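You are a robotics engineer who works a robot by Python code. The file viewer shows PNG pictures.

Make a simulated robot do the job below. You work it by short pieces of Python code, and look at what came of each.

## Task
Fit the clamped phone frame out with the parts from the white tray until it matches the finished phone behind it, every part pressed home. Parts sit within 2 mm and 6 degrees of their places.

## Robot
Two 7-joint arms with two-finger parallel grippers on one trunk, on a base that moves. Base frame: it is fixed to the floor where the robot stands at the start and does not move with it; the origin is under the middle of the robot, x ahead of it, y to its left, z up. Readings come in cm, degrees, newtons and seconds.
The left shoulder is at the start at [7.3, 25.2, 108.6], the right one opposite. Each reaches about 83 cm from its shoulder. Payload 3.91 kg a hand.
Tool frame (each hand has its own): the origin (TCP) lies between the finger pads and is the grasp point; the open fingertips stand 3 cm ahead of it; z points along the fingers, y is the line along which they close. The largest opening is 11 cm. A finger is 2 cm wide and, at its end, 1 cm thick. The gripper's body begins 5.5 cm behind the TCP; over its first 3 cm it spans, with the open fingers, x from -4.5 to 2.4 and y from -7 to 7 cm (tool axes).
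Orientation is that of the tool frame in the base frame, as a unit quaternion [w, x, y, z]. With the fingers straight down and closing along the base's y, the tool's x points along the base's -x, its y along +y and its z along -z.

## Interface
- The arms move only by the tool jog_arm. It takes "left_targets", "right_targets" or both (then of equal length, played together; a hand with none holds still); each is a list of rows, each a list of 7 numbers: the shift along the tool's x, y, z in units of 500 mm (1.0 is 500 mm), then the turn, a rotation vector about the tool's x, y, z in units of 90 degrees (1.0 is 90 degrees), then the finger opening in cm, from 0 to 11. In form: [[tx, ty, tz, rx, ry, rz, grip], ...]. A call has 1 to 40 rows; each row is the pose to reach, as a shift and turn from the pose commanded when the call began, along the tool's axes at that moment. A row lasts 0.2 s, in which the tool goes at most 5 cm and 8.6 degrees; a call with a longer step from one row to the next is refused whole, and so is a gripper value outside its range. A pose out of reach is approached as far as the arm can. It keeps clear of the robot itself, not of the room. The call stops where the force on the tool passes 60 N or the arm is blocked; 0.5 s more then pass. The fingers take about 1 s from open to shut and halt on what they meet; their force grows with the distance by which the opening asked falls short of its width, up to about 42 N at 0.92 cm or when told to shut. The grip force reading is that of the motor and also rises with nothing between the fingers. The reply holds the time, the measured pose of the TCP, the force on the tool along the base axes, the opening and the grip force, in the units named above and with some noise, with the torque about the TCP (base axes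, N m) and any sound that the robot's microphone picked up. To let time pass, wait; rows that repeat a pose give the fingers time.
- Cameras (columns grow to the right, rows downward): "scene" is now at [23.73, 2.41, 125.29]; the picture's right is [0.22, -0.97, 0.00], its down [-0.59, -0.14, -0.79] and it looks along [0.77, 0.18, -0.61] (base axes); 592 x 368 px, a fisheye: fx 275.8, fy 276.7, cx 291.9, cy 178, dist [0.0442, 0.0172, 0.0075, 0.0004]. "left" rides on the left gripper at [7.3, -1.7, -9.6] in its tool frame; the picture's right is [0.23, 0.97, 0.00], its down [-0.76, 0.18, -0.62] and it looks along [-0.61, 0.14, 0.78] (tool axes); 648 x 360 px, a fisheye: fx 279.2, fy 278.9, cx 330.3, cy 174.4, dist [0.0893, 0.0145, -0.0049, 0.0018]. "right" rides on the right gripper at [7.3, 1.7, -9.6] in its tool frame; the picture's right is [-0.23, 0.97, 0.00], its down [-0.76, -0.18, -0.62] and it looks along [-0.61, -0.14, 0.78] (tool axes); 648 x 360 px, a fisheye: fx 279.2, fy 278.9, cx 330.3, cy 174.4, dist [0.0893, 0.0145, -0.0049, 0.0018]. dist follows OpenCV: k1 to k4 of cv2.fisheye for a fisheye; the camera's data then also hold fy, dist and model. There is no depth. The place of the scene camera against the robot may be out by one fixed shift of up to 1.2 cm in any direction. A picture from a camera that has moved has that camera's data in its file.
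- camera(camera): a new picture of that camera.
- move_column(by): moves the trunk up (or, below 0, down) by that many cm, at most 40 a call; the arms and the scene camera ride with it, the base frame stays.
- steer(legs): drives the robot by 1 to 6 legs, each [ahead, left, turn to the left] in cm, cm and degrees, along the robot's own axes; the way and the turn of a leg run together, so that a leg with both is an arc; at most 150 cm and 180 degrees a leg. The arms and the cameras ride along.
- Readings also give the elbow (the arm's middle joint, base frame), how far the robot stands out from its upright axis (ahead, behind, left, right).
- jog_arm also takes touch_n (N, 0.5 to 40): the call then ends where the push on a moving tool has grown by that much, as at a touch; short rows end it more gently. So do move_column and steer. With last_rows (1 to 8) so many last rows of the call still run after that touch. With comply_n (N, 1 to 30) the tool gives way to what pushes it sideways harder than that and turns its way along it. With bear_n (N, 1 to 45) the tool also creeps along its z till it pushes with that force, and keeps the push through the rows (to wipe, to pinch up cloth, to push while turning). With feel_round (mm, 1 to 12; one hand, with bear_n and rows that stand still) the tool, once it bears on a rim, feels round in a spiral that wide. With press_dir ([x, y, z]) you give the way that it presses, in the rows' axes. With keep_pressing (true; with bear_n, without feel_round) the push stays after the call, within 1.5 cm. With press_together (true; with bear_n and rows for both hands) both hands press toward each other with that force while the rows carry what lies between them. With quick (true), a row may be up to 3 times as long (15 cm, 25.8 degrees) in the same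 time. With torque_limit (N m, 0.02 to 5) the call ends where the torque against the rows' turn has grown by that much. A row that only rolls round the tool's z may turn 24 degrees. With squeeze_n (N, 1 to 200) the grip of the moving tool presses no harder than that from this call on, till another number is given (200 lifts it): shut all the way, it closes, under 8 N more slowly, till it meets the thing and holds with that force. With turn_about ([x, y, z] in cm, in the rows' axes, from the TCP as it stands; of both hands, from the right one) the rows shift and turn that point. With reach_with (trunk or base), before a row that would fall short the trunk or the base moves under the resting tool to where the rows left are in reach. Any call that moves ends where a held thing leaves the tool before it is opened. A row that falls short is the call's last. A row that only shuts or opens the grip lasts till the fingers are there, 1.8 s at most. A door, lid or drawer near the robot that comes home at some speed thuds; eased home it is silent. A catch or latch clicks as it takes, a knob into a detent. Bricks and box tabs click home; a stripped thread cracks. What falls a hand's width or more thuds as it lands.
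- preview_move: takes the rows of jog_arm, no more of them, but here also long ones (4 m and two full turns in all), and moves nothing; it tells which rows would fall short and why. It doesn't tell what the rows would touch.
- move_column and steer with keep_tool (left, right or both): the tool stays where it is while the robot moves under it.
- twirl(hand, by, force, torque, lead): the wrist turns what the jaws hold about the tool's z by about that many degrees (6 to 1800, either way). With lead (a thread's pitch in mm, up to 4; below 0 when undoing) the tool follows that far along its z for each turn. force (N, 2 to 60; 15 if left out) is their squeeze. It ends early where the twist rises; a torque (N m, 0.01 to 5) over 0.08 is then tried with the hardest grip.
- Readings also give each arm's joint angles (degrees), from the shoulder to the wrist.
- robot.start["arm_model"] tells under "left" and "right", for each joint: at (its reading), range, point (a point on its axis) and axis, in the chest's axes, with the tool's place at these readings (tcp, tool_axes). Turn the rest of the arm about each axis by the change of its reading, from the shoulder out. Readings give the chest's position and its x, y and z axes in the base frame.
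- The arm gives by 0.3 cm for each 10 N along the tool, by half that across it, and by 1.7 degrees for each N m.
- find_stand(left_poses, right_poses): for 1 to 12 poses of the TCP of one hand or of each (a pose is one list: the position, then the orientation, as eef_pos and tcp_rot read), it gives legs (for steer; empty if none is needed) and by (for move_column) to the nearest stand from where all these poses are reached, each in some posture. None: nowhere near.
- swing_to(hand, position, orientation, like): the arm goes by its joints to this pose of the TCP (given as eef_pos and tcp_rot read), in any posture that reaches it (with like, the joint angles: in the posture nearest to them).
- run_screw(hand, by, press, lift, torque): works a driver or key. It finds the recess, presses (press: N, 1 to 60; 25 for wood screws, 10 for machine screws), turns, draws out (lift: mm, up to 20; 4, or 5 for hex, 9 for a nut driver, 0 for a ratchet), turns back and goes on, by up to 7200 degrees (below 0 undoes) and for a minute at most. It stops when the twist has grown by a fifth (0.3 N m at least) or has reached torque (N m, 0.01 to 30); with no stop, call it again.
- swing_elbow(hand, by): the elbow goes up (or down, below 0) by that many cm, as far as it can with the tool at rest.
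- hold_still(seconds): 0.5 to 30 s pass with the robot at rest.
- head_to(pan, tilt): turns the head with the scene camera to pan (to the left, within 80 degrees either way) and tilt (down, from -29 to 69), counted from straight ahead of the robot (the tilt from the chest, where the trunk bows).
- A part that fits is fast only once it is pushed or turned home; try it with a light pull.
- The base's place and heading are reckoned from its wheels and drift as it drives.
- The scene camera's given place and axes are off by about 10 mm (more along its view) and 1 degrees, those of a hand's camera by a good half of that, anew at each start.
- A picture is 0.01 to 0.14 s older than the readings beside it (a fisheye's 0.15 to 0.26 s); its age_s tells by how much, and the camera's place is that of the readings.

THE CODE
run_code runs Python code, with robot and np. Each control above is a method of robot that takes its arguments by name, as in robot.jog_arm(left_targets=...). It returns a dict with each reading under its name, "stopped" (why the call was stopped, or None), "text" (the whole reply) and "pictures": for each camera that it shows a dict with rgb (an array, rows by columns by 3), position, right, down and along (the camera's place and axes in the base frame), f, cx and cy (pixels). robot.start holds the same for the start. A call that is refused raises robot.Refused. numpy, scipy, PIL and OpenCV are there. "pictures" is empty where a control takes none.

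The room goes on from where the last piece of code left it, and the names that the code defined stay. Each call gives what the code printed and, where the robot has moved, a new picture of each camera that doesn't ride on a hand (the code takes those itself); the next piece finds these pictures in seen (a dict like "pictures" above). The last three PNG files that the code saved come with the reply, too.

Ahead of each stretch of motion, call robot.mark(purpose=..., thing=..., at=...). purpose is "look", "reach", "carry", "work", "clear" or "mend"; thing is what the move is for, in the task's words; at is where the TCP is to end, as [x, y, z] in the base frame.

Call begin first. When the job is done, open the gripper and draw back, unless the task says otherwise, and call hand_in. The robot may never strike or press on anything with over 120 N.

Request:
begin()

```text
The code runs in /workdir/runs/start0.
t: 0.0
left_eef_pos: [52.85, 22.87, 107.32]
left_tcp_rot: [0.0, 0.0, 1.0, 0.0]
left_wrist_force: [-0.4, -0.5, 0.5]
left_moment: [0.02, -0.01, 0.0]
left_width: 11.01
left_grip_force: 0.0
left_joint angles: [128.9, 39.5, -71.0, 91.8, -82.3, 113.8, -124.9]
left_elbow: [34.42, 44.02, 113.37]
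right_eef_pos: [34.5, -12.16, 105.55]
right_tcp_rot: [0.0, 0.0, 1.0, 0.0]
right_wrist_force: [0.2, 0.4, -0.2]
right_moment: [0.0, -0.02, -0.02]
right_width: 10.99
right_grip_force: 0.0
right_joint angles: [121.6, 29.8, -57.8, 126.7, -68.4, 115.2, -77.9]
right_elbow: [37.45, -39.6, 110.87]
trunk travel left (down, up): [-35.0, 16.4]
robot x, y, heading: [0.14, 0.21, -0.1]
stands out: [58.0, 30.6, 51.8, 47.0]
chest position: [5.65, -0.03, 109.65]
chest axes: [[0.8595, 0.0, -0.5112], [0.0, 1.0, 0.0], [0.5112, 0.0, 0.8595]]
head pan, tilt: [12.9, 37.4]
at 0 s; pictures: scene
```

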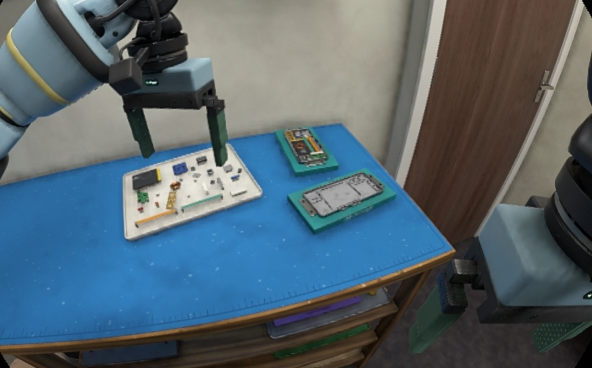

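```python
import cv2, json
from PIL import Image
print(robot.start.keys())
for k,v in robot.start.items():
    if k not in('pictures','text'): print(k,v)
for c in ['scene','left','right']:
    r=robot.camera(camera=c)
    p=r['pictures'][c]
    print({k:v for k,v in p.items() if k!='rgb'})
    im=cv2.resize(p['rgb'],None,fx=2.5,fy=2.5,interpolation=cv2.INTER_CUBIC)
    Image.fromarray(im).save(f'{c}0.png')
print(r['text'])
```

```text
dict_keys(['stopped', 'text', 't', 'left_eef_pos', 'left_tcp_rot', 'left_wrist_force', 'left_moment', 'left_width', 'left_grip_force', 'left_joint angles', 'left_elbow', 'right_eef_pos', 'right_tcp_rot', 'right_wrist_force', 'right_moment', 'right_width', 'right_grip_force', 'right_joint angles', 'right_elbow', 'trunk travel left (down, up)', 'robot x, y, heading', 'stands out', 'chest position', 'chest axes', 'head pan, tilt', 'pictures', 'arm_model'])
stopped None
t 0.0
left_eef_pos [52.85, 22.87, 107.32]
left_tcp_rot [0.0, 0.0, 1.0, 0.0]
left_wrist_force [-0.4, -0.5, 0.5]
left_moment [0.02, -0.01, 0.0]
left_width 11.01
left_grip_force 0.0
left_joint angles [128.9, 39.5, -71.0, 91.8, -82.3, 113.8, -124.9]
left_elbow [34.42, 44.02, 113.37]
right_eef_pos [34.5, -12.16, 105.55]
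right_tcp_rot [0.0, 0.0, 1.0, 0.0]
right_wrist_force [0.2, 0.4, -0.2]
right_moment [0.0, -0.02, -0.02]
right_width 10.99
right_grip_force 0.0
right_joint angles [121.6, 29.8, -57.8, 126.7, -68.4, 115.2, -77.9]
right_elbow [37.45, -39.6, 110.87]
trunk travel left (down, up) [-35.0, 16.4]
robot x, y, heading [0.14, 0.21, -0.1]
stands out [58.0, 30.6, 51.8, 47.0]
chest position [5.65, -0.03, 109.65]
chest axes [[0.8595, 0.0, -0.5112], [0.0, 1.0, 0.0], [0.5112, 0.0, 0.8595]]
head pan, tilt [12.9, 37.4]
arm_model {'left': {'at': [128.93, 39.46, -71.0, 91.83, -82.28, 113.83, -124.9], 'range': [[-66.0, 170.0], [-23.0, 147.0], [-147.0, 147.0], [2.0, 144.0], [-164.0, 164.0], [-115.0, 115.0], [-172.0, 172.0]], 'point': [[2.0, 18.2, 0.0], [2.0, 25.2, 0.0], [8.0, 31.55, 4.84], [22.78, 44.16, 18.04], [27.0, 38.63, 25.6], [32.09, 22.96, 38.45], [34.9, 22.96, 33.72]], 'axis': [[0.0, -1.0, 0.0], [-0.6284, 0.0, 0.7779], [-0.6006, -0.6356, -0.4851], [0.7551, -0.2513, -0.6055], [-0.2437, 0.7499, -0.6151], [0.7046, 0.5727, 0.4191], [-0.5112, 0.0, 0.8595]], 'slides': [False, False, False, False, False, False, False], 'tcp': [41.8, 22.96, 22.12], 'tool_axes': [[-0.8595, -0.0006, -0.5112], [-0.0005, 1.0, -0.0003], [0.5112, 0.0, -0.8595]]}, 'right': {'at': [121.63, 29.75, -57.75, 126.74, -68.39, 115.16, -77.91], 'range': [[-66.0, 170.0], [-23.0, 147.0], [-147.0, 147.0], [2.0, 144.0], [-164.0, 164.0], [-115.0, 115.0], [-172.0, 172.0]], 'point': [[2.0, -18.2, 0.0], [2.0, -25.2, 0.0], [9.38, -30.15, 4.55], [26.83, -39.51, 17.18], [25.01, -30.69, 22.12], [17.07, -12.19, 27.72], [19.89, -12.2, 22.99]], 'axis': [[0.0, -1.0, 0.0], [0.5244, 0.0, -0.8515], [0.7392, -0.4963, 0.4553], [-0.669, -0.4632, 0.5813], [-0.3801, 0.8853, 0.2681], [-0.8402, -0.2092, -0.5003], [0.5117, -0.0004, -0.8592]], 'slides':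 [False, False, False, False, False, False, False], 'tcp': [26.8, -12.2, 11.39], 'tool_axes': [[-0.8592, 0.0002, -0.5117], [0.0004, 1.0, -0.0003], [0.5117, -0.0004, -0.8592]]}}
{'position': array([ 23.73,   2.41, 125.29]), 'right': array([ 0.2228, -0.9749,  0.    ]), 'down': array([-0.5927, -0.1354, -0.794 ]), 'along': array([ 0.774 ,  0.1769, -0.6079]), 'f': 275.8, 'cx': 291.9, 'cy': 178.0, 'fy': 276.7, 'dist': array([0.0442, 0.0172, 0.0075, 0.0004]), 'model': 'fisheye', 'age_s': 0.203}
{'position': array([ 45.48,  21.24, 116.81]), 'right': array([-2.280e-01,  9.737e-01,  6.000e-04]), 'down': array([0.7615, 0.1779, 0.6232]), 'along': array([ 0.6068,  0.1425, -0.782 ]), 'f': 279.2, 'cx': 330.3, 'cy': 174.4, 'fy': 278.9, 'dist': array([ 0.0893,  0.0145, -0.0049,  0.0018]), 'model': 'fisheye', 'age_s': 0.252}
{'position': array([ 27.18, -10.38, 115.34]), 'right': array([ 2.270e-01,  9.739e-01, -6.000e-04]), 'down': array([ 0.7623, -0.1774,  0.6224]), 'along': array([ 0.6061, -0.1418, -0.7827]), 'f': 279.2, 'cx': 330.3, 'cy': 174.4, 'fy': 278.9, 'dist': array([ 0.0893,  0.0145, -0.0049,  0.0018]), 'model': 'fisheye', 'age_s': 0.178}
taken
at 0 s; pictures: scene0.png, left0.png, right0.png
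```

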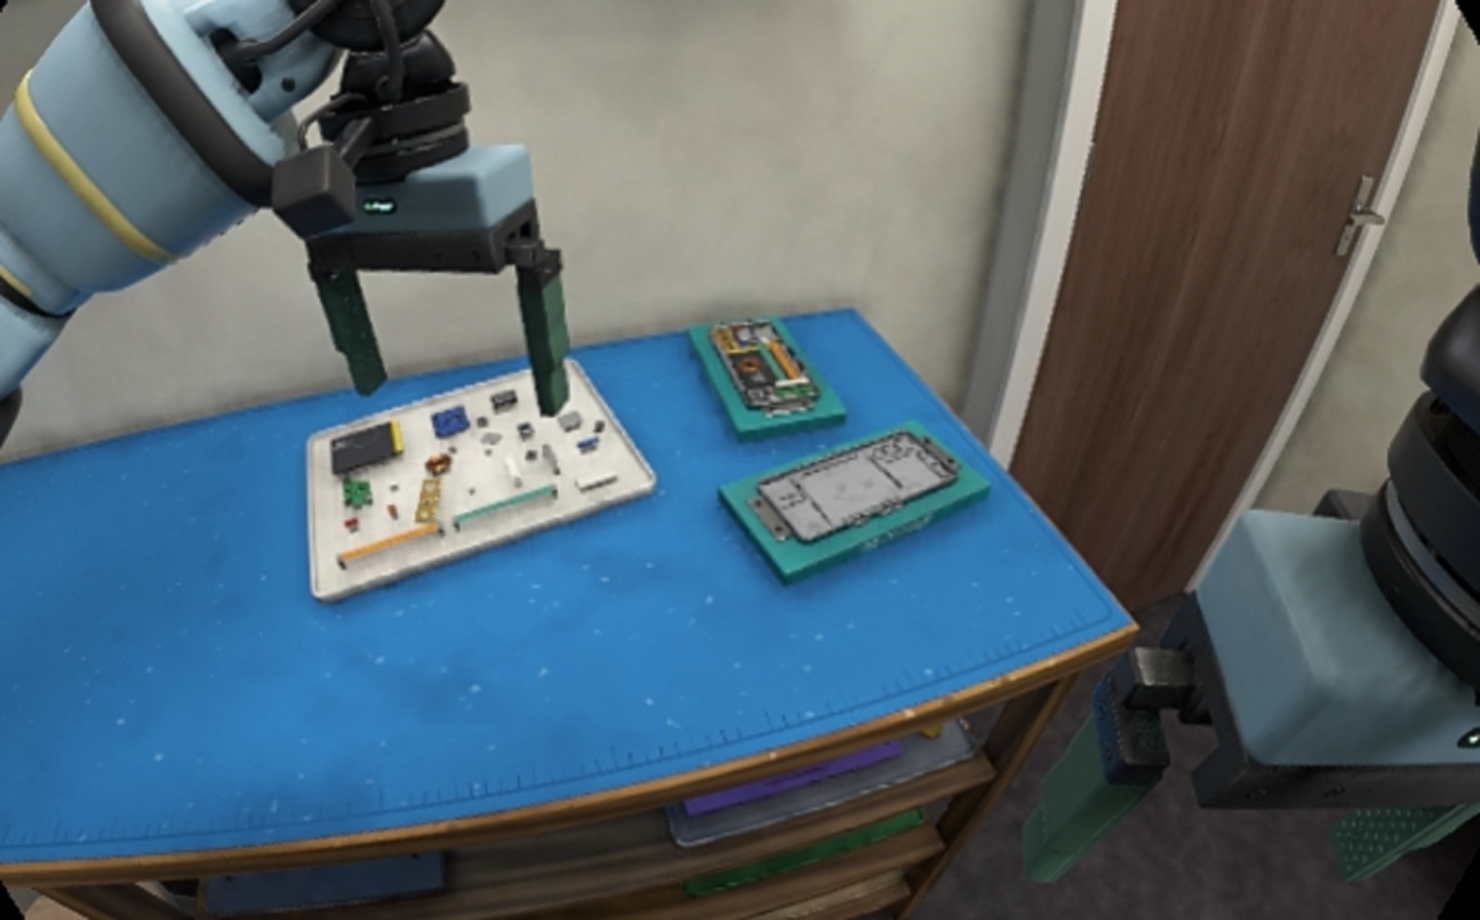

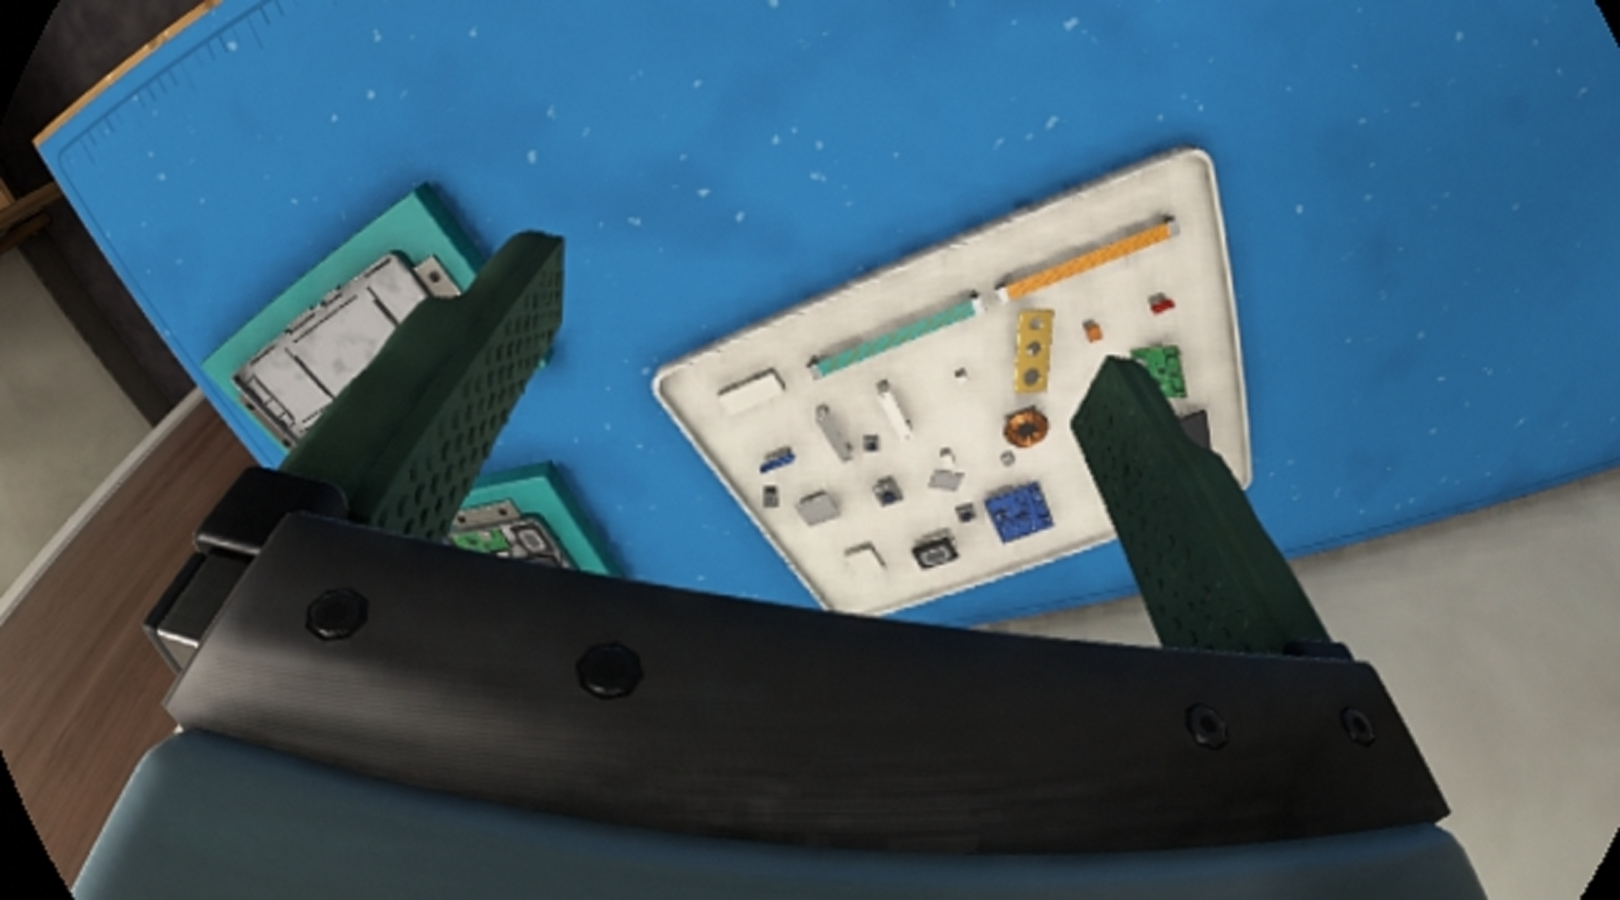

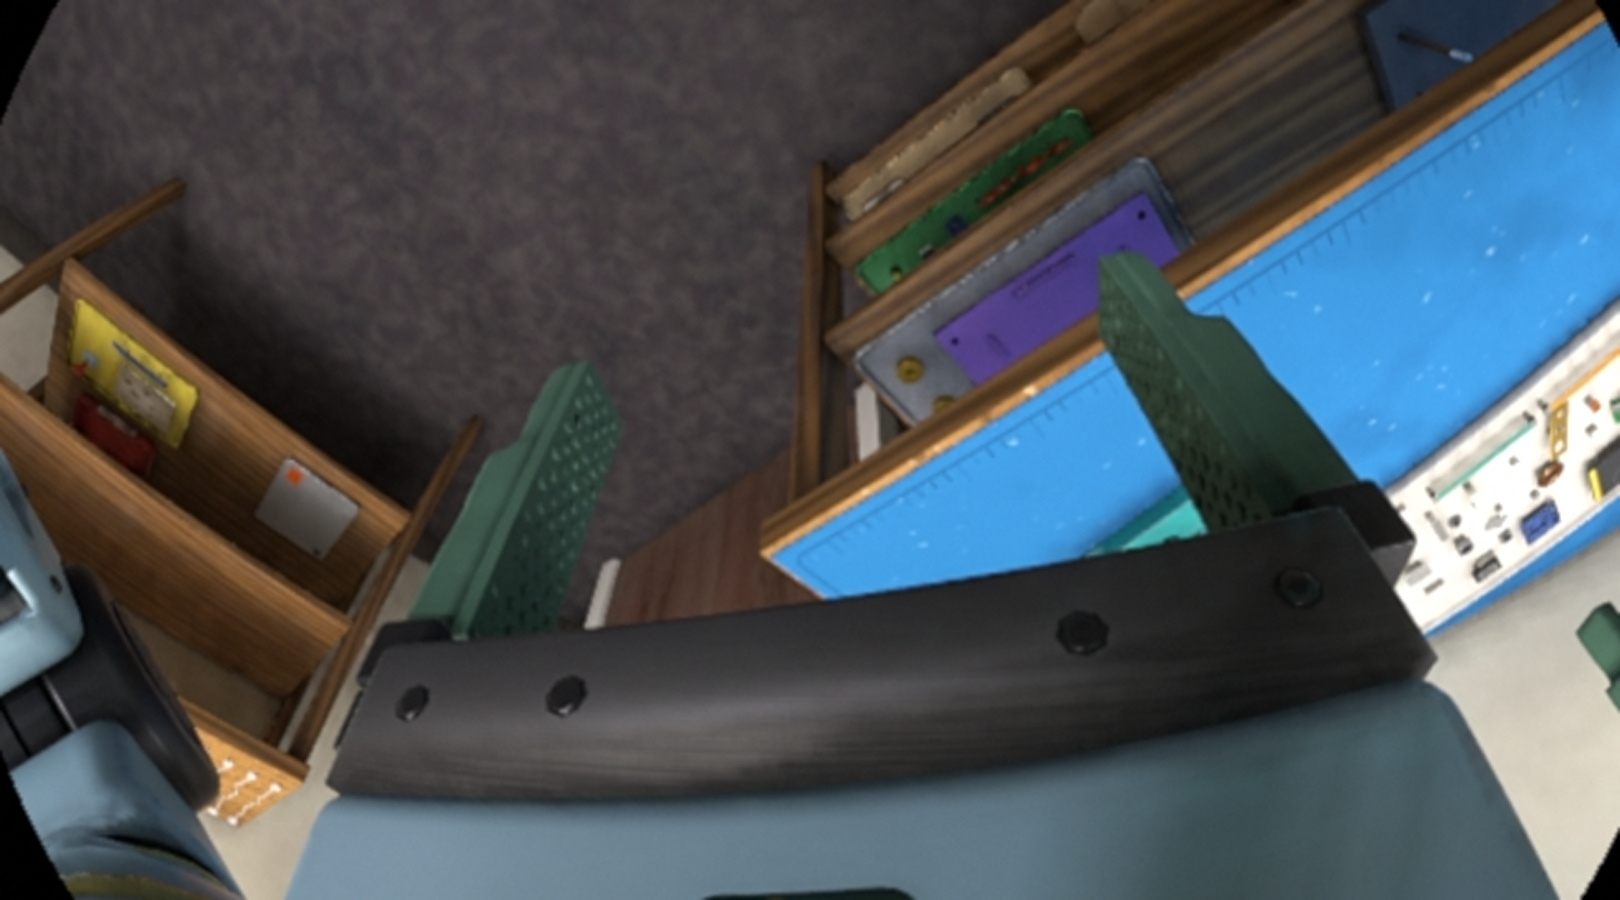

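```python
import time
from scipy.spatial.transform import Rotation as Rot
from scipy.optimize import least_squares
def grab(c,n=4):
    ps=[robot.camera(camera=c) for i in range(n)]
    p=dict(ps[-1]['pictures'][c])
    p['rgb']=np.mean([q['pictures'][c]['rgb'].astype(np.float32) for q in ps],0)
    for k in ['position','right','down','along']:
        p[k]=np.mean([q['pictures'][c][k] for q in ps],0)
    p['name']=c
    p['r']=ps[-1]
    return p
def camR(p):
    M=np.array([p['right'],p['down'],p['along']],float).T
    U,S,Vt=np.linalg.svd(M); return U@Vt
def proj(p,X):
    X=np.asarray(X,float); d=(X-p['position'])@camR(p)
    r=np.hypot(d[...,0],d[...,1])+1e-12; th=np.arctan2(r,d[...,2]); k=p['dist']
    td=th*(1+k[0]*th**2+k[1]*th**4+k[2]*th**6+k[3]*th**8)
    return np.stack([p['cx']+p['f']*td*d[...,0]/r,p['cy']+p['fy']*td*d[...,1]/r],-1)
def ray(p,uv):
    uv=np.asarray(uv,float); x=(uv[...,0]-p['cx'])/p['f']; y=(uv[...,1]-p['cy'])/p['fy']
    td=np.hypot(x,y)+1e-12; th=td.copy(); k=p['dist']
    for i in range(12):
        f=th*(1+k[0]*th**2+k[1]*th**4+k[2]*th**6+k[3]*th**8)-td
        df=1+3*k[0]*th**2+5*k[1]*th**4+7*k[2]*th**6+9*k[3]*th**8
        th=th-f/df
    d=np.stack([np.sin(th)*x/td,np.sin(th)*y/td,np.cos(th)],-1)
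    return d@camR(p).T
def onz(p,uv,z):
    d=ray(p,uv); t=(z-p['position'][2])/d[...,2]
    return p['position']+d*t[...,None]
def tri(obs):
    A=np.zeros((3,3));b=np.zeros(3)
    for p,uv in obs:
        d=ray(p,uv);M=np.eye(3)-np.outer(d,d);A+=M;b+=M@p['position']
    X=np.linalg.solve(A,b)
    return X,[np.round(proj(p,X)-uv,1) for p,uv in obs]
def save(im,n): Image.fromarray(np.clip(im,0,255).astype(np.uint8)).save(n)
def crop(p,x0,y0,x1,y1,s,n=None,grid=True):
    xs=x0+(np.arange(int((x1-x0)*s))+0.5)/s-0.5; ys=y0+(np.arange(int((y1-y0)*s))+0.5)/s-0.5
    mx,my=np.meshgrid(xs.astype(np.float32),ys.astype(np.float32))
    im=np.clip(cv2.remap(p['rgb'].astype(np.float32),mx,my,cv2.INTER_LANCZOS4),0,255).astype(np.uint8).copy()
    if grid:
        for x in range(int(np.ceil(x0/10)*10),int(x1),10):
            X=int((x-x0+0.5)*s); cv2.line(im,(X,0),(X,8),(255,0,0),1)
            if x%20==0: cv2.putText(im,str(x),(X-12,20),0,0.4,(255,0,0),1)
        for y in range(int(np.ceil(y0/10)*10),int(y1),10):
            Y=int((y-y0+0.5)*s); cv2.line(im,(0,Y),(8,Y),(255,0,0),1)
            if y%20==0: cv2.putText(im,str(y),(10,Y+4),0,0.4,(255,0,0),1)
    if n: save(im,n)
    return im
S0=grab('scene',8);L0=grab('left',8);R0=grab('right',8)
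crop(S0,110,130,280,250,8,'a.png');crop(S0,265,115,410,245,8,'b.png');crop(L0,250,50,510,255,5,'c.png')
print(S0['r']['t'])
```

```text
Traceback (most recent call last):
  File "code2", line 56, in <module>
    print(S0['r']['t'])
          ~~~~~~~^^^^^
KeyError: 't'
at 0 s; pictures: a.png, b.png, c.png
```

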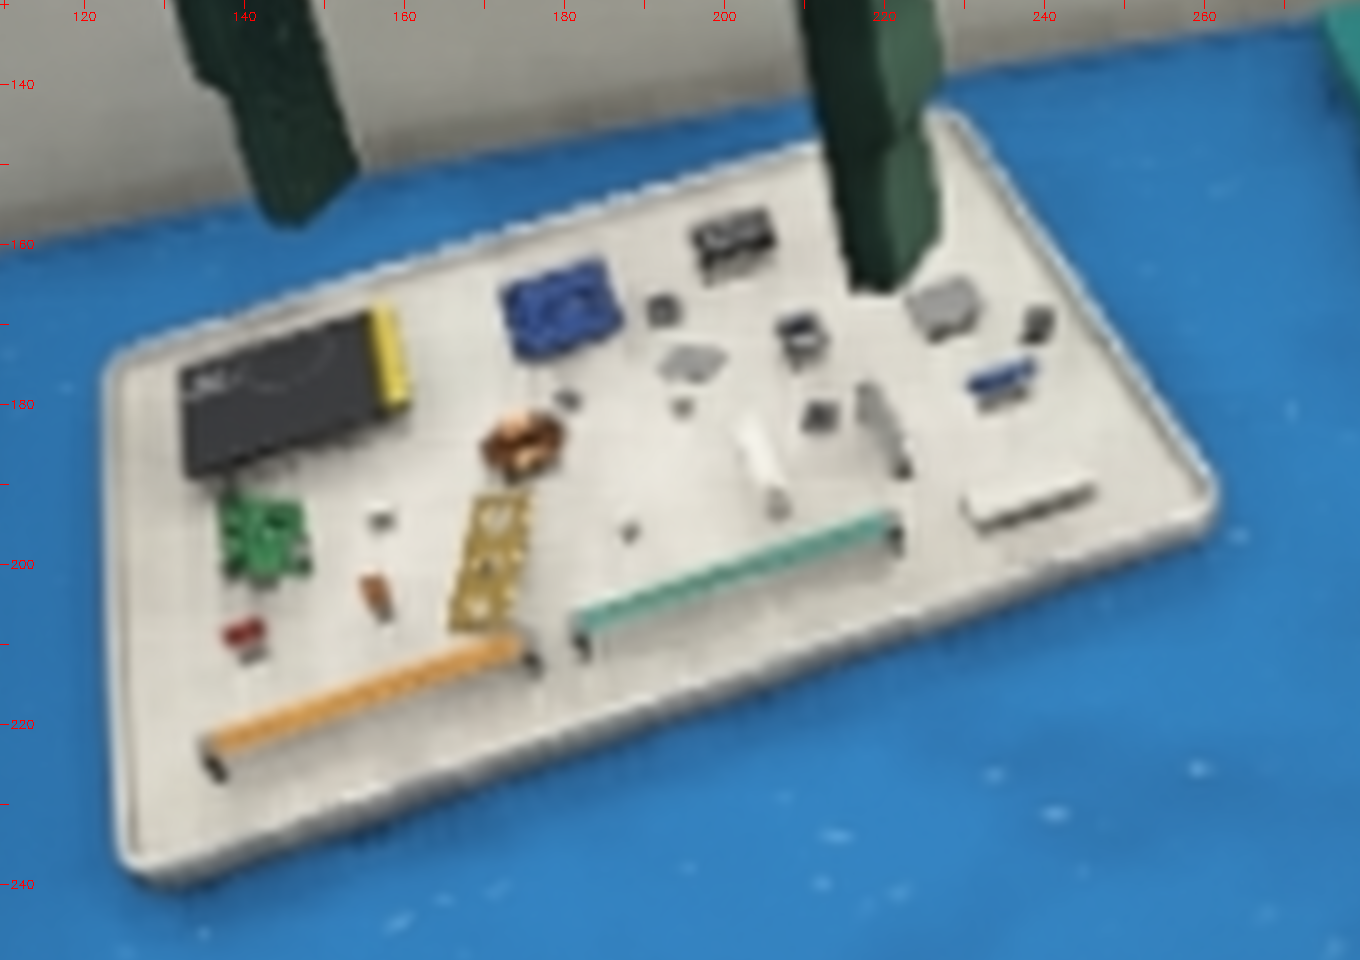

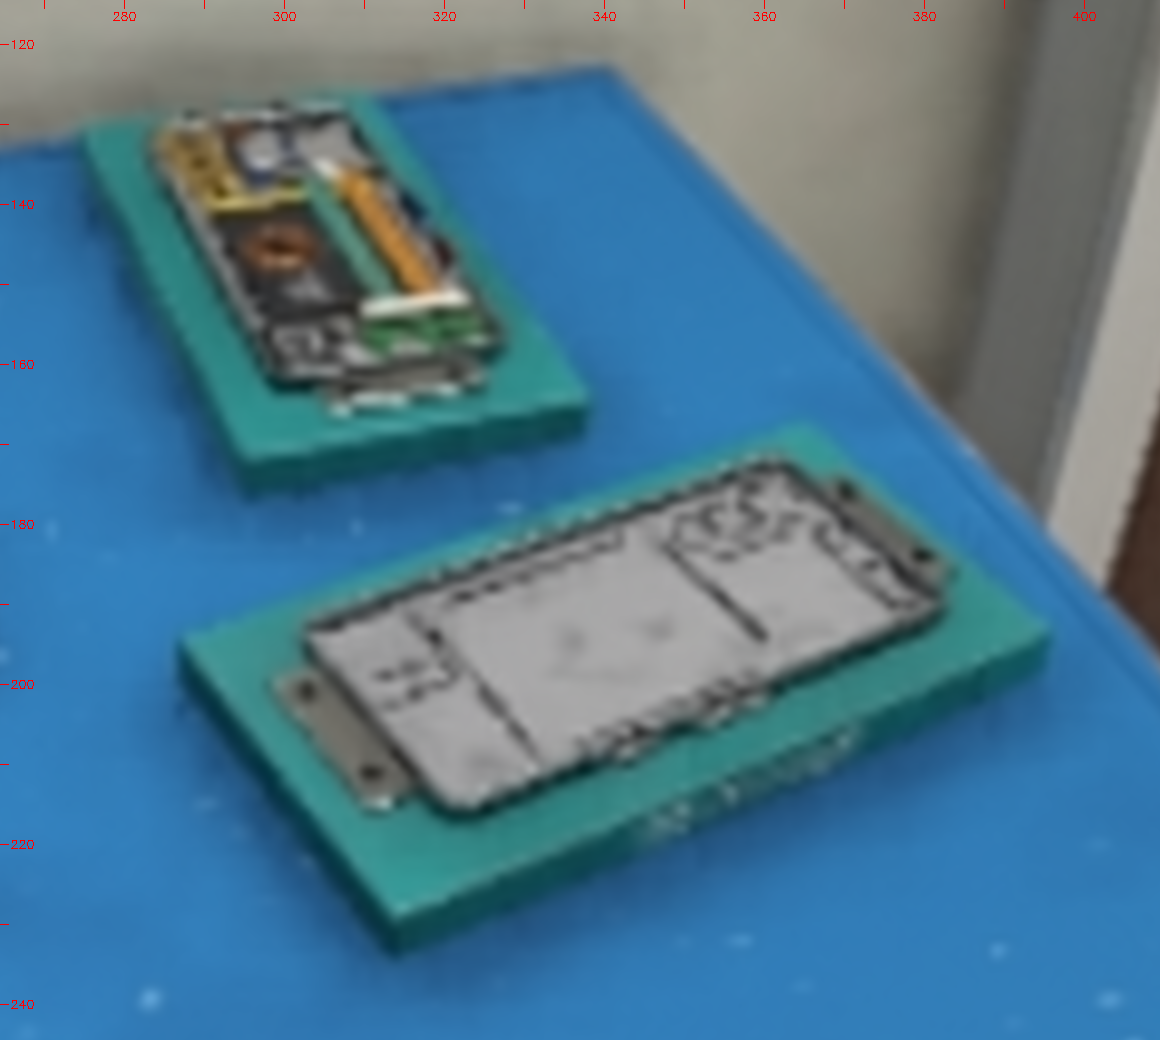

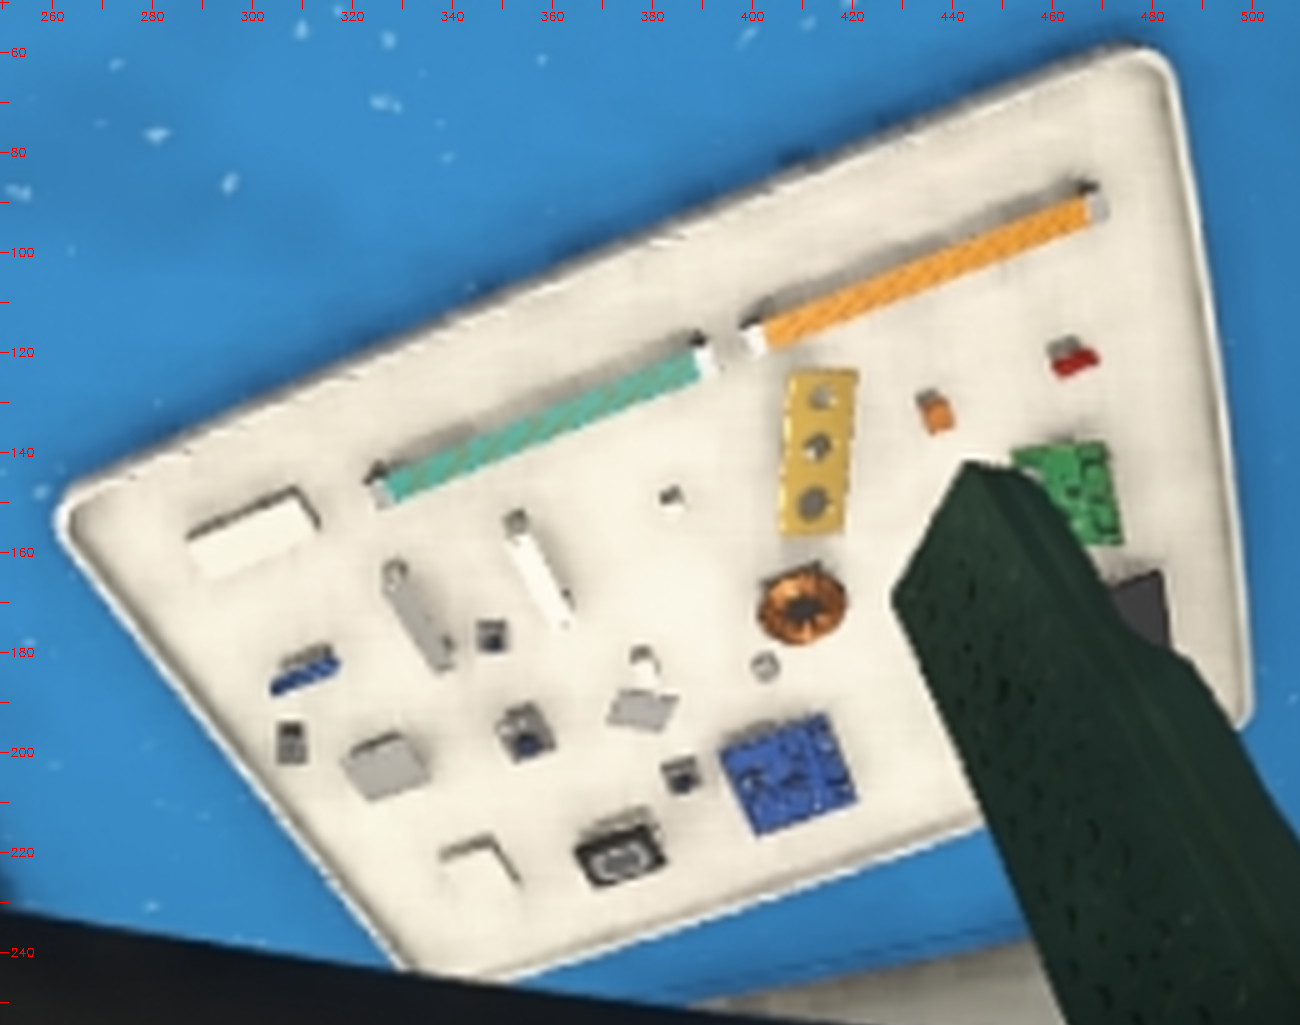

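```python
def c2p(x0,y0,s,X,Y): return np.array([x0+(X+0.5)/s-0.5,y0+(Y+0.5)/s-0.5])
A=lambda X,Y:c2p(110,130,8,X,Y);B=lambda X,Y:c2p(265,115,8,X,Y);C=lambda X,Y:c2p(250,50,5,X,Y)
for n,a,c in [('coil',(523,446),(803,607)),('blue',(563,310),(790,777)),('red',(245,632),(1076,362)),('orange',(375,588),(937,415)),('gold',(490,565),(817,447)),('shield',(945,303),(386,772)),('speck',(1057,813),(157,135)),('speck2',(1199,768),(18,190)),('trayc',(1215,487),(60,520))]:
    print(n,tri([(S0,A(*a)),(L0,C(*c))]))
```

```text
coil (array([63.25025219, 37.16878725, 88.63319842]), [array([ 5.3, -3. ]), array([ 8.9, -5.9])])
blue (array([67.37148607, 37.99025172, 90.46191094]), [array([ 4.5, -3.4]), array([ 7.6, -6.4])])
red (array([56.29098889, 43.33330456, 85.62907564]), [array([ 5.8, -0.7]), array([ 9.8, -2.7])])
orange (array([58.05934781, 39.34596799, 86.94398033]), [array([ 5.9, -1.7]), array([ 9.9, -4.1])])
gold (array([59.37723673, 36.19377126, 87.52988216]), [array([ 5.5, -2.3]), array([ 9.2, -5. ])])
shield (array([69.26533814, 26.91640991, 90.9906093 ]), [array([ 2.4, -3.3]), array([ 4.2, -5.8])])
speck (array([55.82357223, 18.78550283, 86.62240717]), [array([ 3.6, -3. ]), array([ 6. , -5.4])])
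speck2 (array([57.54717104, 15.85824583, 87.15109985]), [array([ 3.1, -3. ]), array([ 5.1, -5.2])])
trayc (array([64.79767568, 17.80371614, 89.43453821]), [array([ 1.9, -2.4]), array([ 3.3, -4.1])])
at 0 s; pictures: none, as the robot has not moved
```

```python
for i in range(4):
    r=robot.camera(camera='left'); p=r['pictures']['left']; print(p['position'],p['right'],p['along'],p['age_s'],list(r.keys()))
a=robot.camera(camera='left')['pictures']['left']['rgb'].astype(float);b=robot.camera(camera='left')['pictures']['left']['rgb'].astype(float)
print('noise',(a-b).std())
T=np.array(robot.start['left_eef_pos'])
pts=[T+[dx,dy,-3] for dx in(-1,1) for dy in(-6.5,-5.5,5.5,6.5)]
for p,n,box,s in [(S0,'a.png',(110,80,250,190),8),(L0,'b.png',(170,70,500,220),4)]:
    im=crop(p,*box,s)
    for X in pts:
        u=(proj(p,X)-box[:2]+0.5)*s
        cv2.circle(im,(int(u[0]),int(u[1])),3,(255,0,0),-1)
    save(im,n)
```

```text
[ 45.48  21.24 116.81] [-2.280e-01  9.737e-01  6.000e-04] [ 0.6068  0.1425 -0.782 ] 0.252 ['stopped', 'text', 'taken', 'pictures']
[ 45.48  21.24 116.81] [-2.280e-01  9.737e-01  6.000e-04] [ 0.6068  0.1425 -0.782 ] 0.252 ['stopped', 'text', 'taken', 'pictures']
[ 45.48  21.24 116.81] [-2.280e-01  9.737e-01  6.000e-04] [ 0.6068  0.1425 -0.782 ] 0.252 ['stopped', 'text', 'taken', 'pictures']
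[ 45.48  21.24 116.81] [-2.280e-01  9.737e-01  6.000e-04] [ 0.6068  0.1425 -0.782 ] 0.252 ['stopped', 'text', 'taken', 'pictures']
noise 4.594505990966577
at 0 s; pictures: a.png, b.png
```

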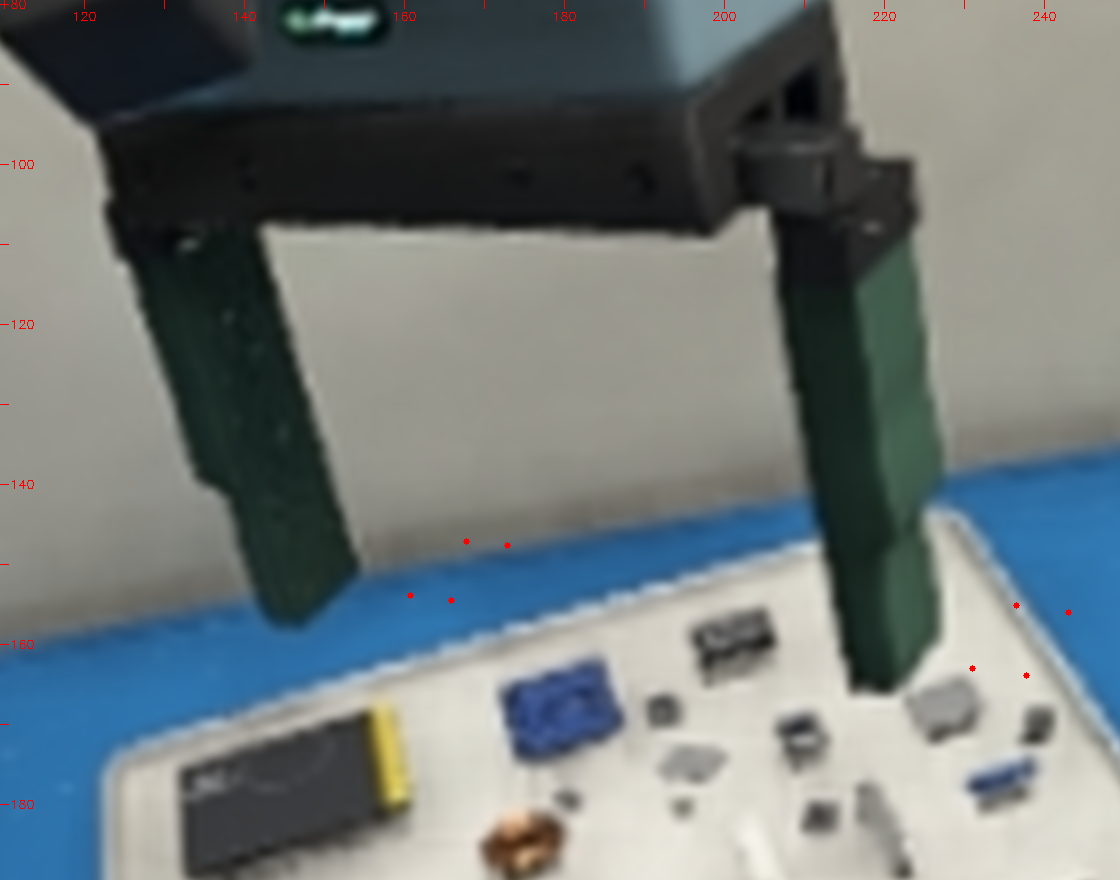

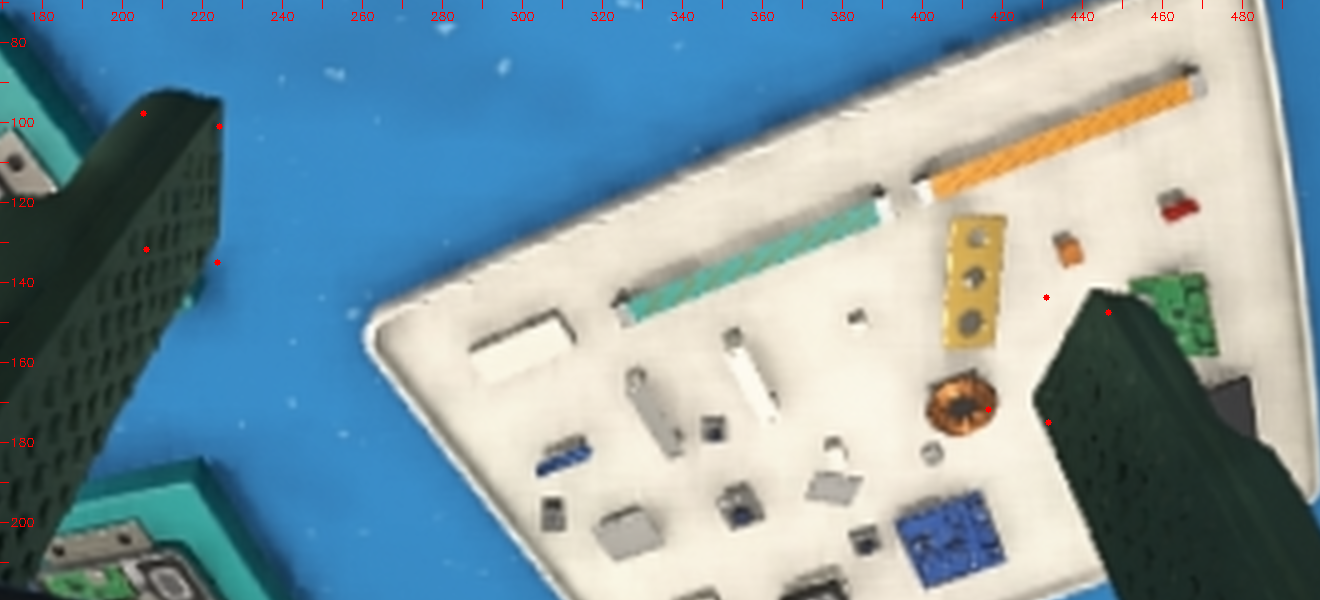

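```python
def adj(p,x):
    q=dict(p); R=camR(p)@Rot.from_rotvec(x[3:6]).as_matrix()
    q['position']=p['position']+x[:3]; q['right'],q['down'],q['along']=R.T; return q
pairs=[('coil',(523,446),(803,607),1),('blue',(563,310),(790,777),1),('red',(245,632),(1076,362),1),('orange',(375,588),(937,415),1),('gold',(490,565),(817,447),1),('shield',(945,303),(386,772),1),('speck',(1057,813),(157,135),0),('speck2',(1199,768),(18,190),0),('trayc',(1215,487),(60,520),1),('trayc2',(128,868),(1163,52),1)]
A2=lambda X,Y:c2p(110,80,8,X,Y);B2=lambda X,Y:c2p(170,70,4,X,Y)
fs=[(T+[1,5.5,-3],A2(358,570)),(T+[-1,5.5,-3],A2(305,628)),(T+[-1,-5.5,-3],A2(850,692)),(T+[1,-6.5,-3],A2(942,635))]
fl=[(T+[-1,-5.5,-3],B2(222,98)),(T+[1,-5.5,-3],B2(218,237)),(T+[-1,5.5,-3],B2(1092,289)),(T+[1,5.5,-3],B2(1033,398))]
def res(x):
    s=adj(S0,x[:6]);l=adj(L0,x[6:12]);r=[x[:3]/1.2,x[3:6]/0.017,x[6:9]/0.5,x[9:12]/0.01]
    for n,a,c,h in pairs:
        X=onz(l,C(*c),x[12]+h*1.0); r.append((proj(s,X)-A(*a))/0.7)
    for X,u in fs:r.append((proj(s,X)-u)/1.5)
    for X,u in fl:r.append((proj(l,X)-u)/2)
    return np.concatenate(r)
o=least_squares(res,np.r_[np.zeros(12),85]);print(o.x.round(3),o.cost)
Sc=adj(S0,o.x[:6]);Lc=adj(L0,o.x[6:12]);zt=o.x[12]
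for n,a,c,h in pairs: print(n,onz(Lc,C(*c),zt+h).round(1))
for n,b in [('jig',(182,645)),('jig',(400,915)),('jig',(1047,630)),('jig',(805,425)),('ref',(85,125)),('ref',(245,462)),('ref',(587,400)),('ref',(370,95))]: print(n,onz(Sc,B(*b),zt+1.5).round(1))
print(onz(Sc,B(610,68),zt),onz(Sc,np.array([454,251.]),zt))
```

```text
[ 2.1740e+00 -1.5100e-01 -8.5400e-01 -7.0000e-03  2.7000e-02  1.6000e-02
  5.9300e-01 -2.1700e-01 -5.0600e-01 -3.0000e-03  2.0000e-03 -5.0000e-03
  8.5498e+01] 9.731539338845103
coil [66.1 37.1 86.5]
blue [72.4 39.5 86.5]
red [57.1 41.  86.5]
orange [59.5 38.1 86.5]
gold [61.2 35.4 86.5]
shield [75.  27.4 86.5]
speck [57.5 17.9 85.5]
speck2 [59.5 14.9 85.5]
trayc [68.  17.  86.5]
trayc2 [49.3 39.3 86.5]
jig [67.5 11.2 87. ]
jig [59.4  4.5 87. ]
jig [ 72.4 -11.5  87. ]
jig [80.6 -5.  87. ]
ref [94.3 20.4 87. ]
ref [75.5 11.  87. ]
ref [80.5  1.6 87. ]
ref [98.7 10.6 87. ]
[106.14577867   1.90864968  85.49802146] [ 59.16353188 -22.61562889  85.49802146]
at 0 s; pictures: none, as the robot has not moved
```

```python
R0m=np.diag([-1.,1,-1])
def Ry(yaw,tilt=0): # tilt>0: fingers lean toward the camera's side
    return Rot.from_euler('z',yaw,degrees=True).as_matrix()@R0m@Rot.from_euler('y',tilt,degrees=True).as_matrix()
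def quat(R):
    q=Rot.from_matrix(R).as_quat(); return [float(q[3]),float(q[0]),float(q[1]),float(q[2])]
def q2R(q): return Rot.from_quat([q[1],q[2],q[3],q[0]]).as_matrix()
def pose(p,yaw,tilt=0): return [float(v) for v in p]+quat(Ry(yaw,tilt))
P=[pose([78,32,90],40),pose([68,48,90],40),pose([57,41,90],40),pose([70,22,90],40),pose([65,6,90],40),pose([75,-6,90],40),pose([86,11,94],27)]
print(robot.find_stand(left_poses=P)['text'])
print(robot.find_stand(left_poses=P[:6])['text'])
def ortho(p,c,yaw,w,h,s,z,n=None,grid=1,interp=cv2.INTER_LANCZOS4):
    # top view: picture up = direction yaw, picture right = to the right of it; w,h in cm; s px/cm
    a=np.radians(yaw);f=np.array([np.cos(a),np.sin(a)]);r=np.array([np.sin(a),-np.cos(a)])
    xs=(np.arange(int(w*s))+0.5)/s-w/2; ys=h/2-(np.arange(int(h*s))+0.5)/s
    X,Y=np.meshgrid(xs,ys); W=np.array(c[:2])+X[...,None]*r+Y[...,None]*f
    uv=proj(p,np.concatenate([W,np.full(X.shape+(1,),z)],-1)).astype(np.float32)
    im=cv2.remap(p['rgb'].astype(np.float32),uv[...,0],uv[...,1],interp)
    if n: save(im,n)
    return im
a=ortho(R0,[40,0],0,160,120,4,10);b=ortho(Lc,[40,0],0,160,120,4,10);c=ortho(Sc,[40,0],0,160,120,4,10)
save(np.vstack([np.hstack([a,b]),np.hstack([c,ortho(Sc,[60,10],0,160,120,4,zt)])]),'a.png')
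```

```text
legs: [[30.0, -7.5, 0.0]]
by: 0.0
legs: [[22.5, -7.5, 0.0]]
by: 0.0
at 0 s; pictures: scene, a.png
```

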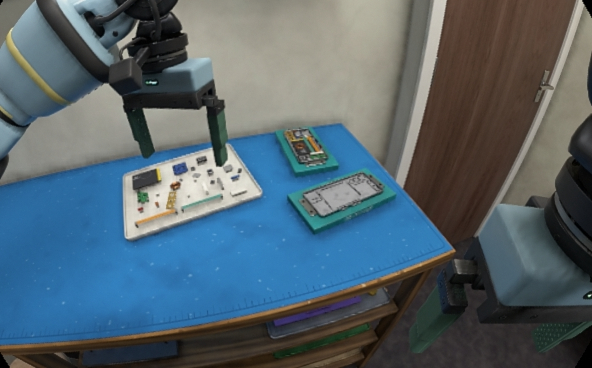

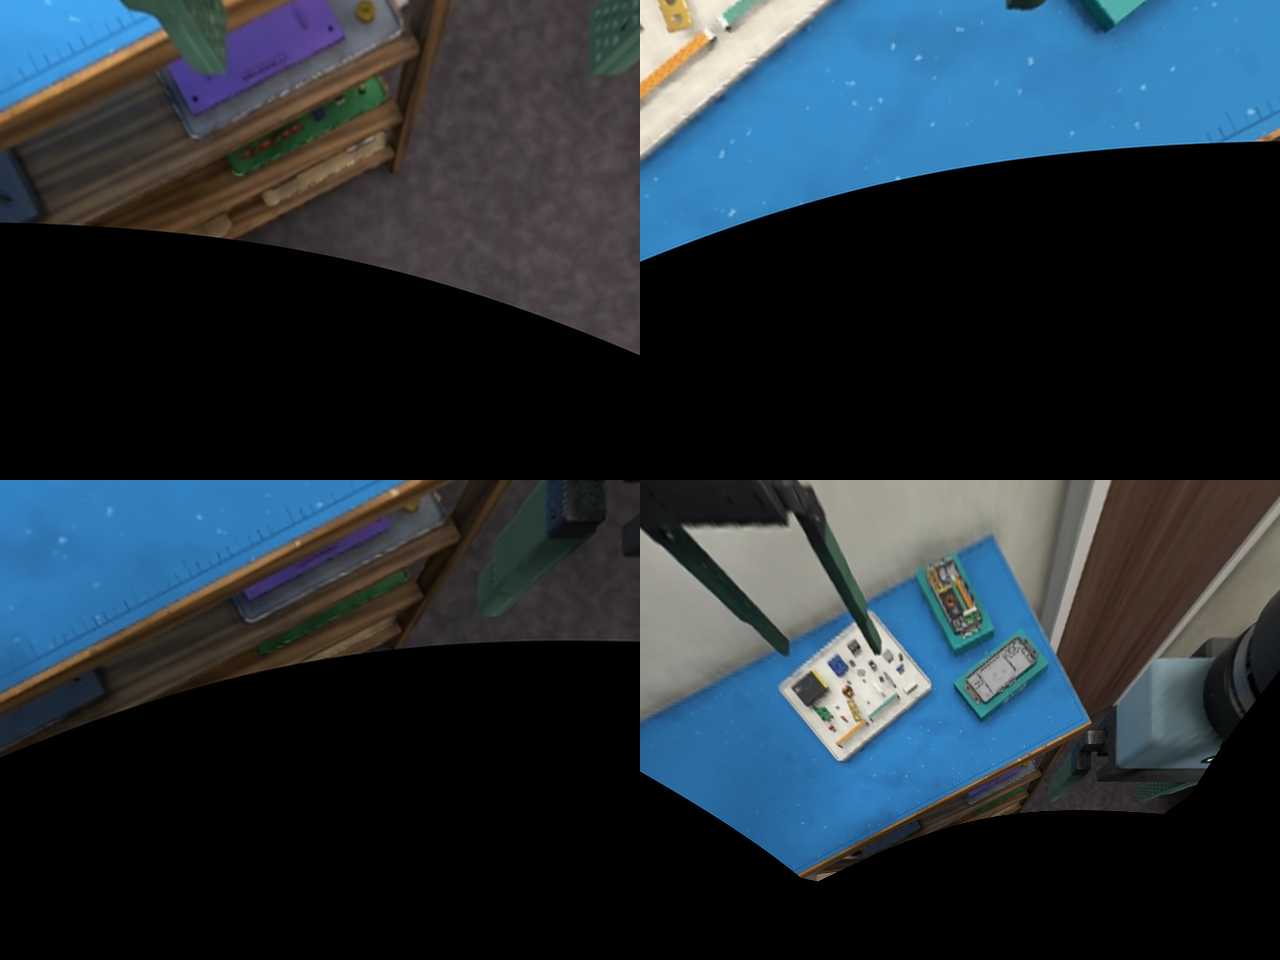

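```python
robot.mark(purpose='look',thing='room between the base and the bench',at=[52.85,22.87,107.32])
r=robot.head_to(pan=12.9,tilt=69);print(r['text'])
S1=grab('scene',4)
crop(S1,0,0,592,368,2.2,'a.png',grid=False)
```

```text
t: 1.4
left_eef_pos: [52.85, 22.87, 107.32]
left_tcp_rot: [0.0, 0.0, 1.0, 0.0]
left_wrist_force: [-0.2, 0.0, -0.1]
left_moment: [-0.01, -0.04, 0.02]
left_width: 11.01
left_grip_force: 0.0
left_joint angles: [128.9, 39.5, -71.0, 91.8, -82.3, 113.8, -124.9]
left_elbow: [34.42, 44.02, 113.37]
right_eef_pos: [34.5, -12.16, 105.56]
right_tcp_rot: [0.0, 0.0, 1.0, 0.0]
right_wrist_force: [-0.4, 0.2, 0.5]
right_moment: [-0.01, 0.0, -0.01]
right_width: 10.99
right_grip_force: 0.1
right_joint angles: [121.6, 29.7, -57.8, 126.7, -68.4, 115.2, -77.9]
right_elbow: [37.45, -39.6, 110.87]
trunk travel left (down, up): [-35.0, 16.4]
robot x, y, heading: [0.14, 0.21, -0.1]
stands out: [58.0, 30.6, 51.8, 47.0]
chest position: [5.65, -0.03, 109.65]
chest axes: [[0.8595, 0.0, -0.5112], [0.0, 1.0, 0.0], [0.5112, 0.0, 0.8595]]
head pan, tilt: [12.9, 67.2]
at 1 s; pictures: scene, a.png
```

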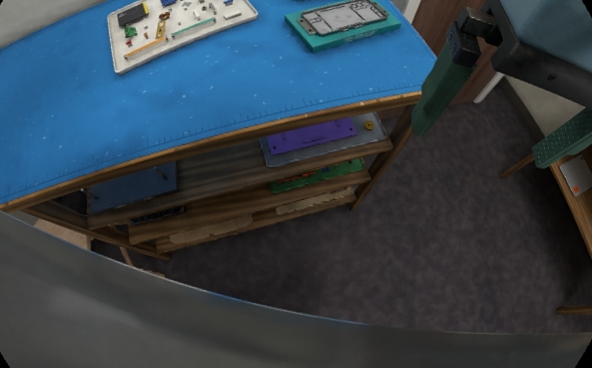

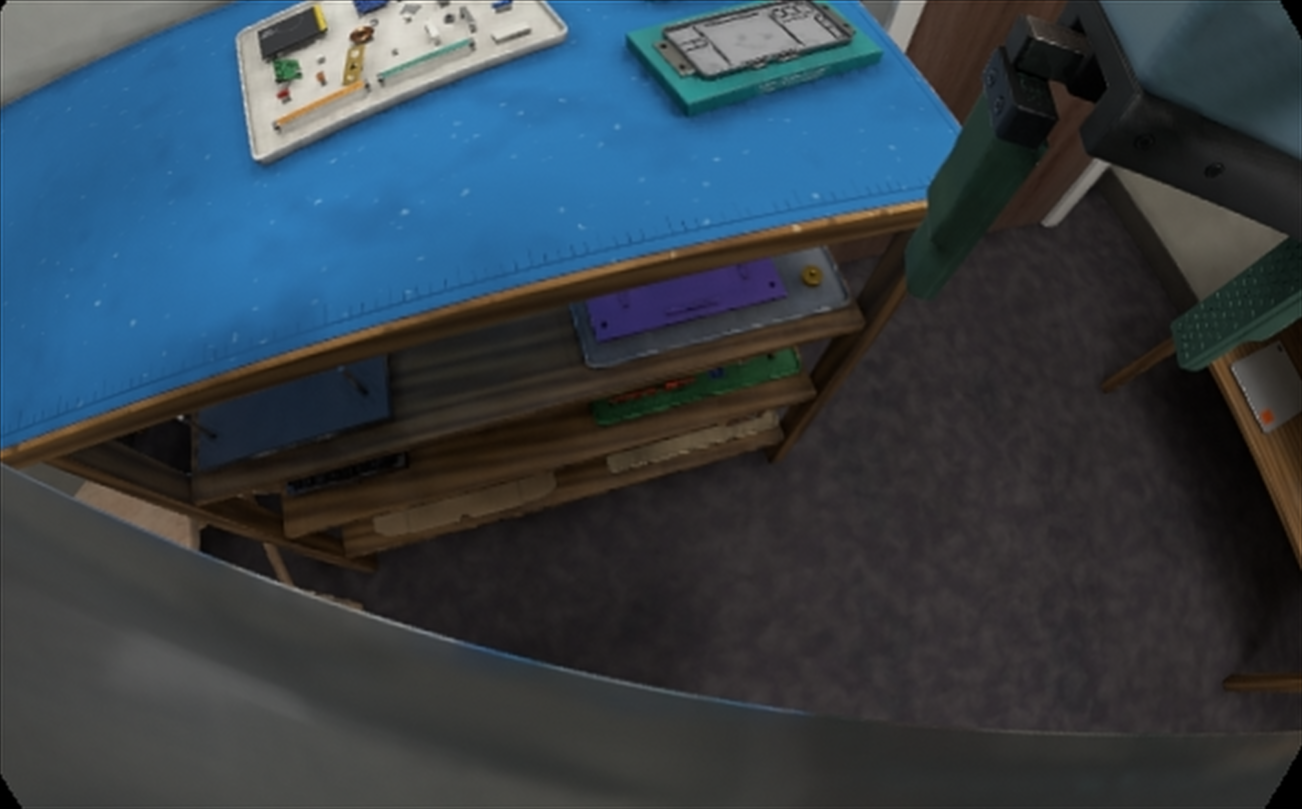

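```python
print(S1['position'],S1['along'])
S1c=adj(S1,o.x[:6])
for n,uv,z in [('legR',(777,461),0),('legL',(372,570),0),('edge',(400,620),0),('edge',(600,680),0),('edge',(800,714),0),('edge',(1000,729),0),('edge',(400,620),25),('edge',(600,680),25),('edge',(800,714),25),('edge',(1000,729),25),('rlegs',(1105,388),0),('rlegs',(1227,684),0),('tedge',(0,462),zt-2),('tedge',(500,308),zt-2),('tedge',(900,230),zt-2),('shelf',(350,555),12),('shelf',(780,440),12)]:
    X=onz(S1c,np.array(uv)/2.2,z); print(n,X.round(1),'u',round(X[0]*.887+X[1]*.462,1))
# reach map of left arm from here
def rows_to(p0,R_0,p1,R_1,g):
    return list(R_0.T@(np.array(p1)-p0)/50)+list(Rot.from_matrix(R_0.T@R_1).as_rotvec(degrees=True)/90)+[g]
for P_,yaw in [([78,32,90],40),([70,0,90],40),([68,48,90],40)]:
    print(robot.preview_move(left_targets=[rows_to(T,R0m,P_,Ry(yaw),5)])['text'])
```

```text
[ 19.86   1.52 120.6 ] [ 0.3781  0.0864 -0.9217]
legR [ 61.5 -21.7   0. ] u 44.5
legL [21.3 55.   0. ] u 44.3
edge [13.3 46.3  0. ] u 33.1
edge [11.8  5.1  0. ] u 12.8
edge [ 11.9 -33.9   0. ] u -5.1
edge [ 12.4 -78.4  -0. ] u -25.3
edge [15.1 36.9 25. ] u 30.4
edge [13.9  4.3 25. ] u 14.4
edge [ 14.  -26.5  25. ] u 0.1
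edge [ 14.4 -61.8  25. ] u -15.8
rlegs [  96.8 -109.3    0. ] u 35.4
rlegs [  24.1 -148.5   -0. ] u -47.2
tedge [19.3 55.9 83.5] u 42.9
tedge [41.  14.6 83.5] u 43.1
tedge [ 54.7 -13.8  83.5] u 42.2
shelf [22.8 54.9 12. ] u 45.6
shelf [ 61.7 -19.4  12. ] u 45.8
left hand would fall short: row 1 (row 1: the arm is stretched; short by 8.6 cm and 11.0 degrees; no clear posture reaches the last pose from here; it does with the base 20.0 cm ahead and 0.0 to the left; with reach_with the robot looks for a place from which the rows are in reach)
left hand would fall short: row 1 (row 1: the arm is stretched; short by 4.7 cm and 6.0 degrees; no clear posture reaches the last pose from here; it does with the base 10.0 cm ahead and 0.0 to the left; it does with the tool turned by [-23.0, -19.0, 0.0] degrees about the base axes; with reach_with the robot looks for a place from which the rows are in reach)
left hand would fall short: row 1 (row 1: the arm is stretched; short by 0.7 cm and 1.0 degrees; the last pose is in reach with the trunk moved by -5.0 cm; with reach_with the robot looks for a place from which the rows are in reach)
at 1 s; pictures: scene
```

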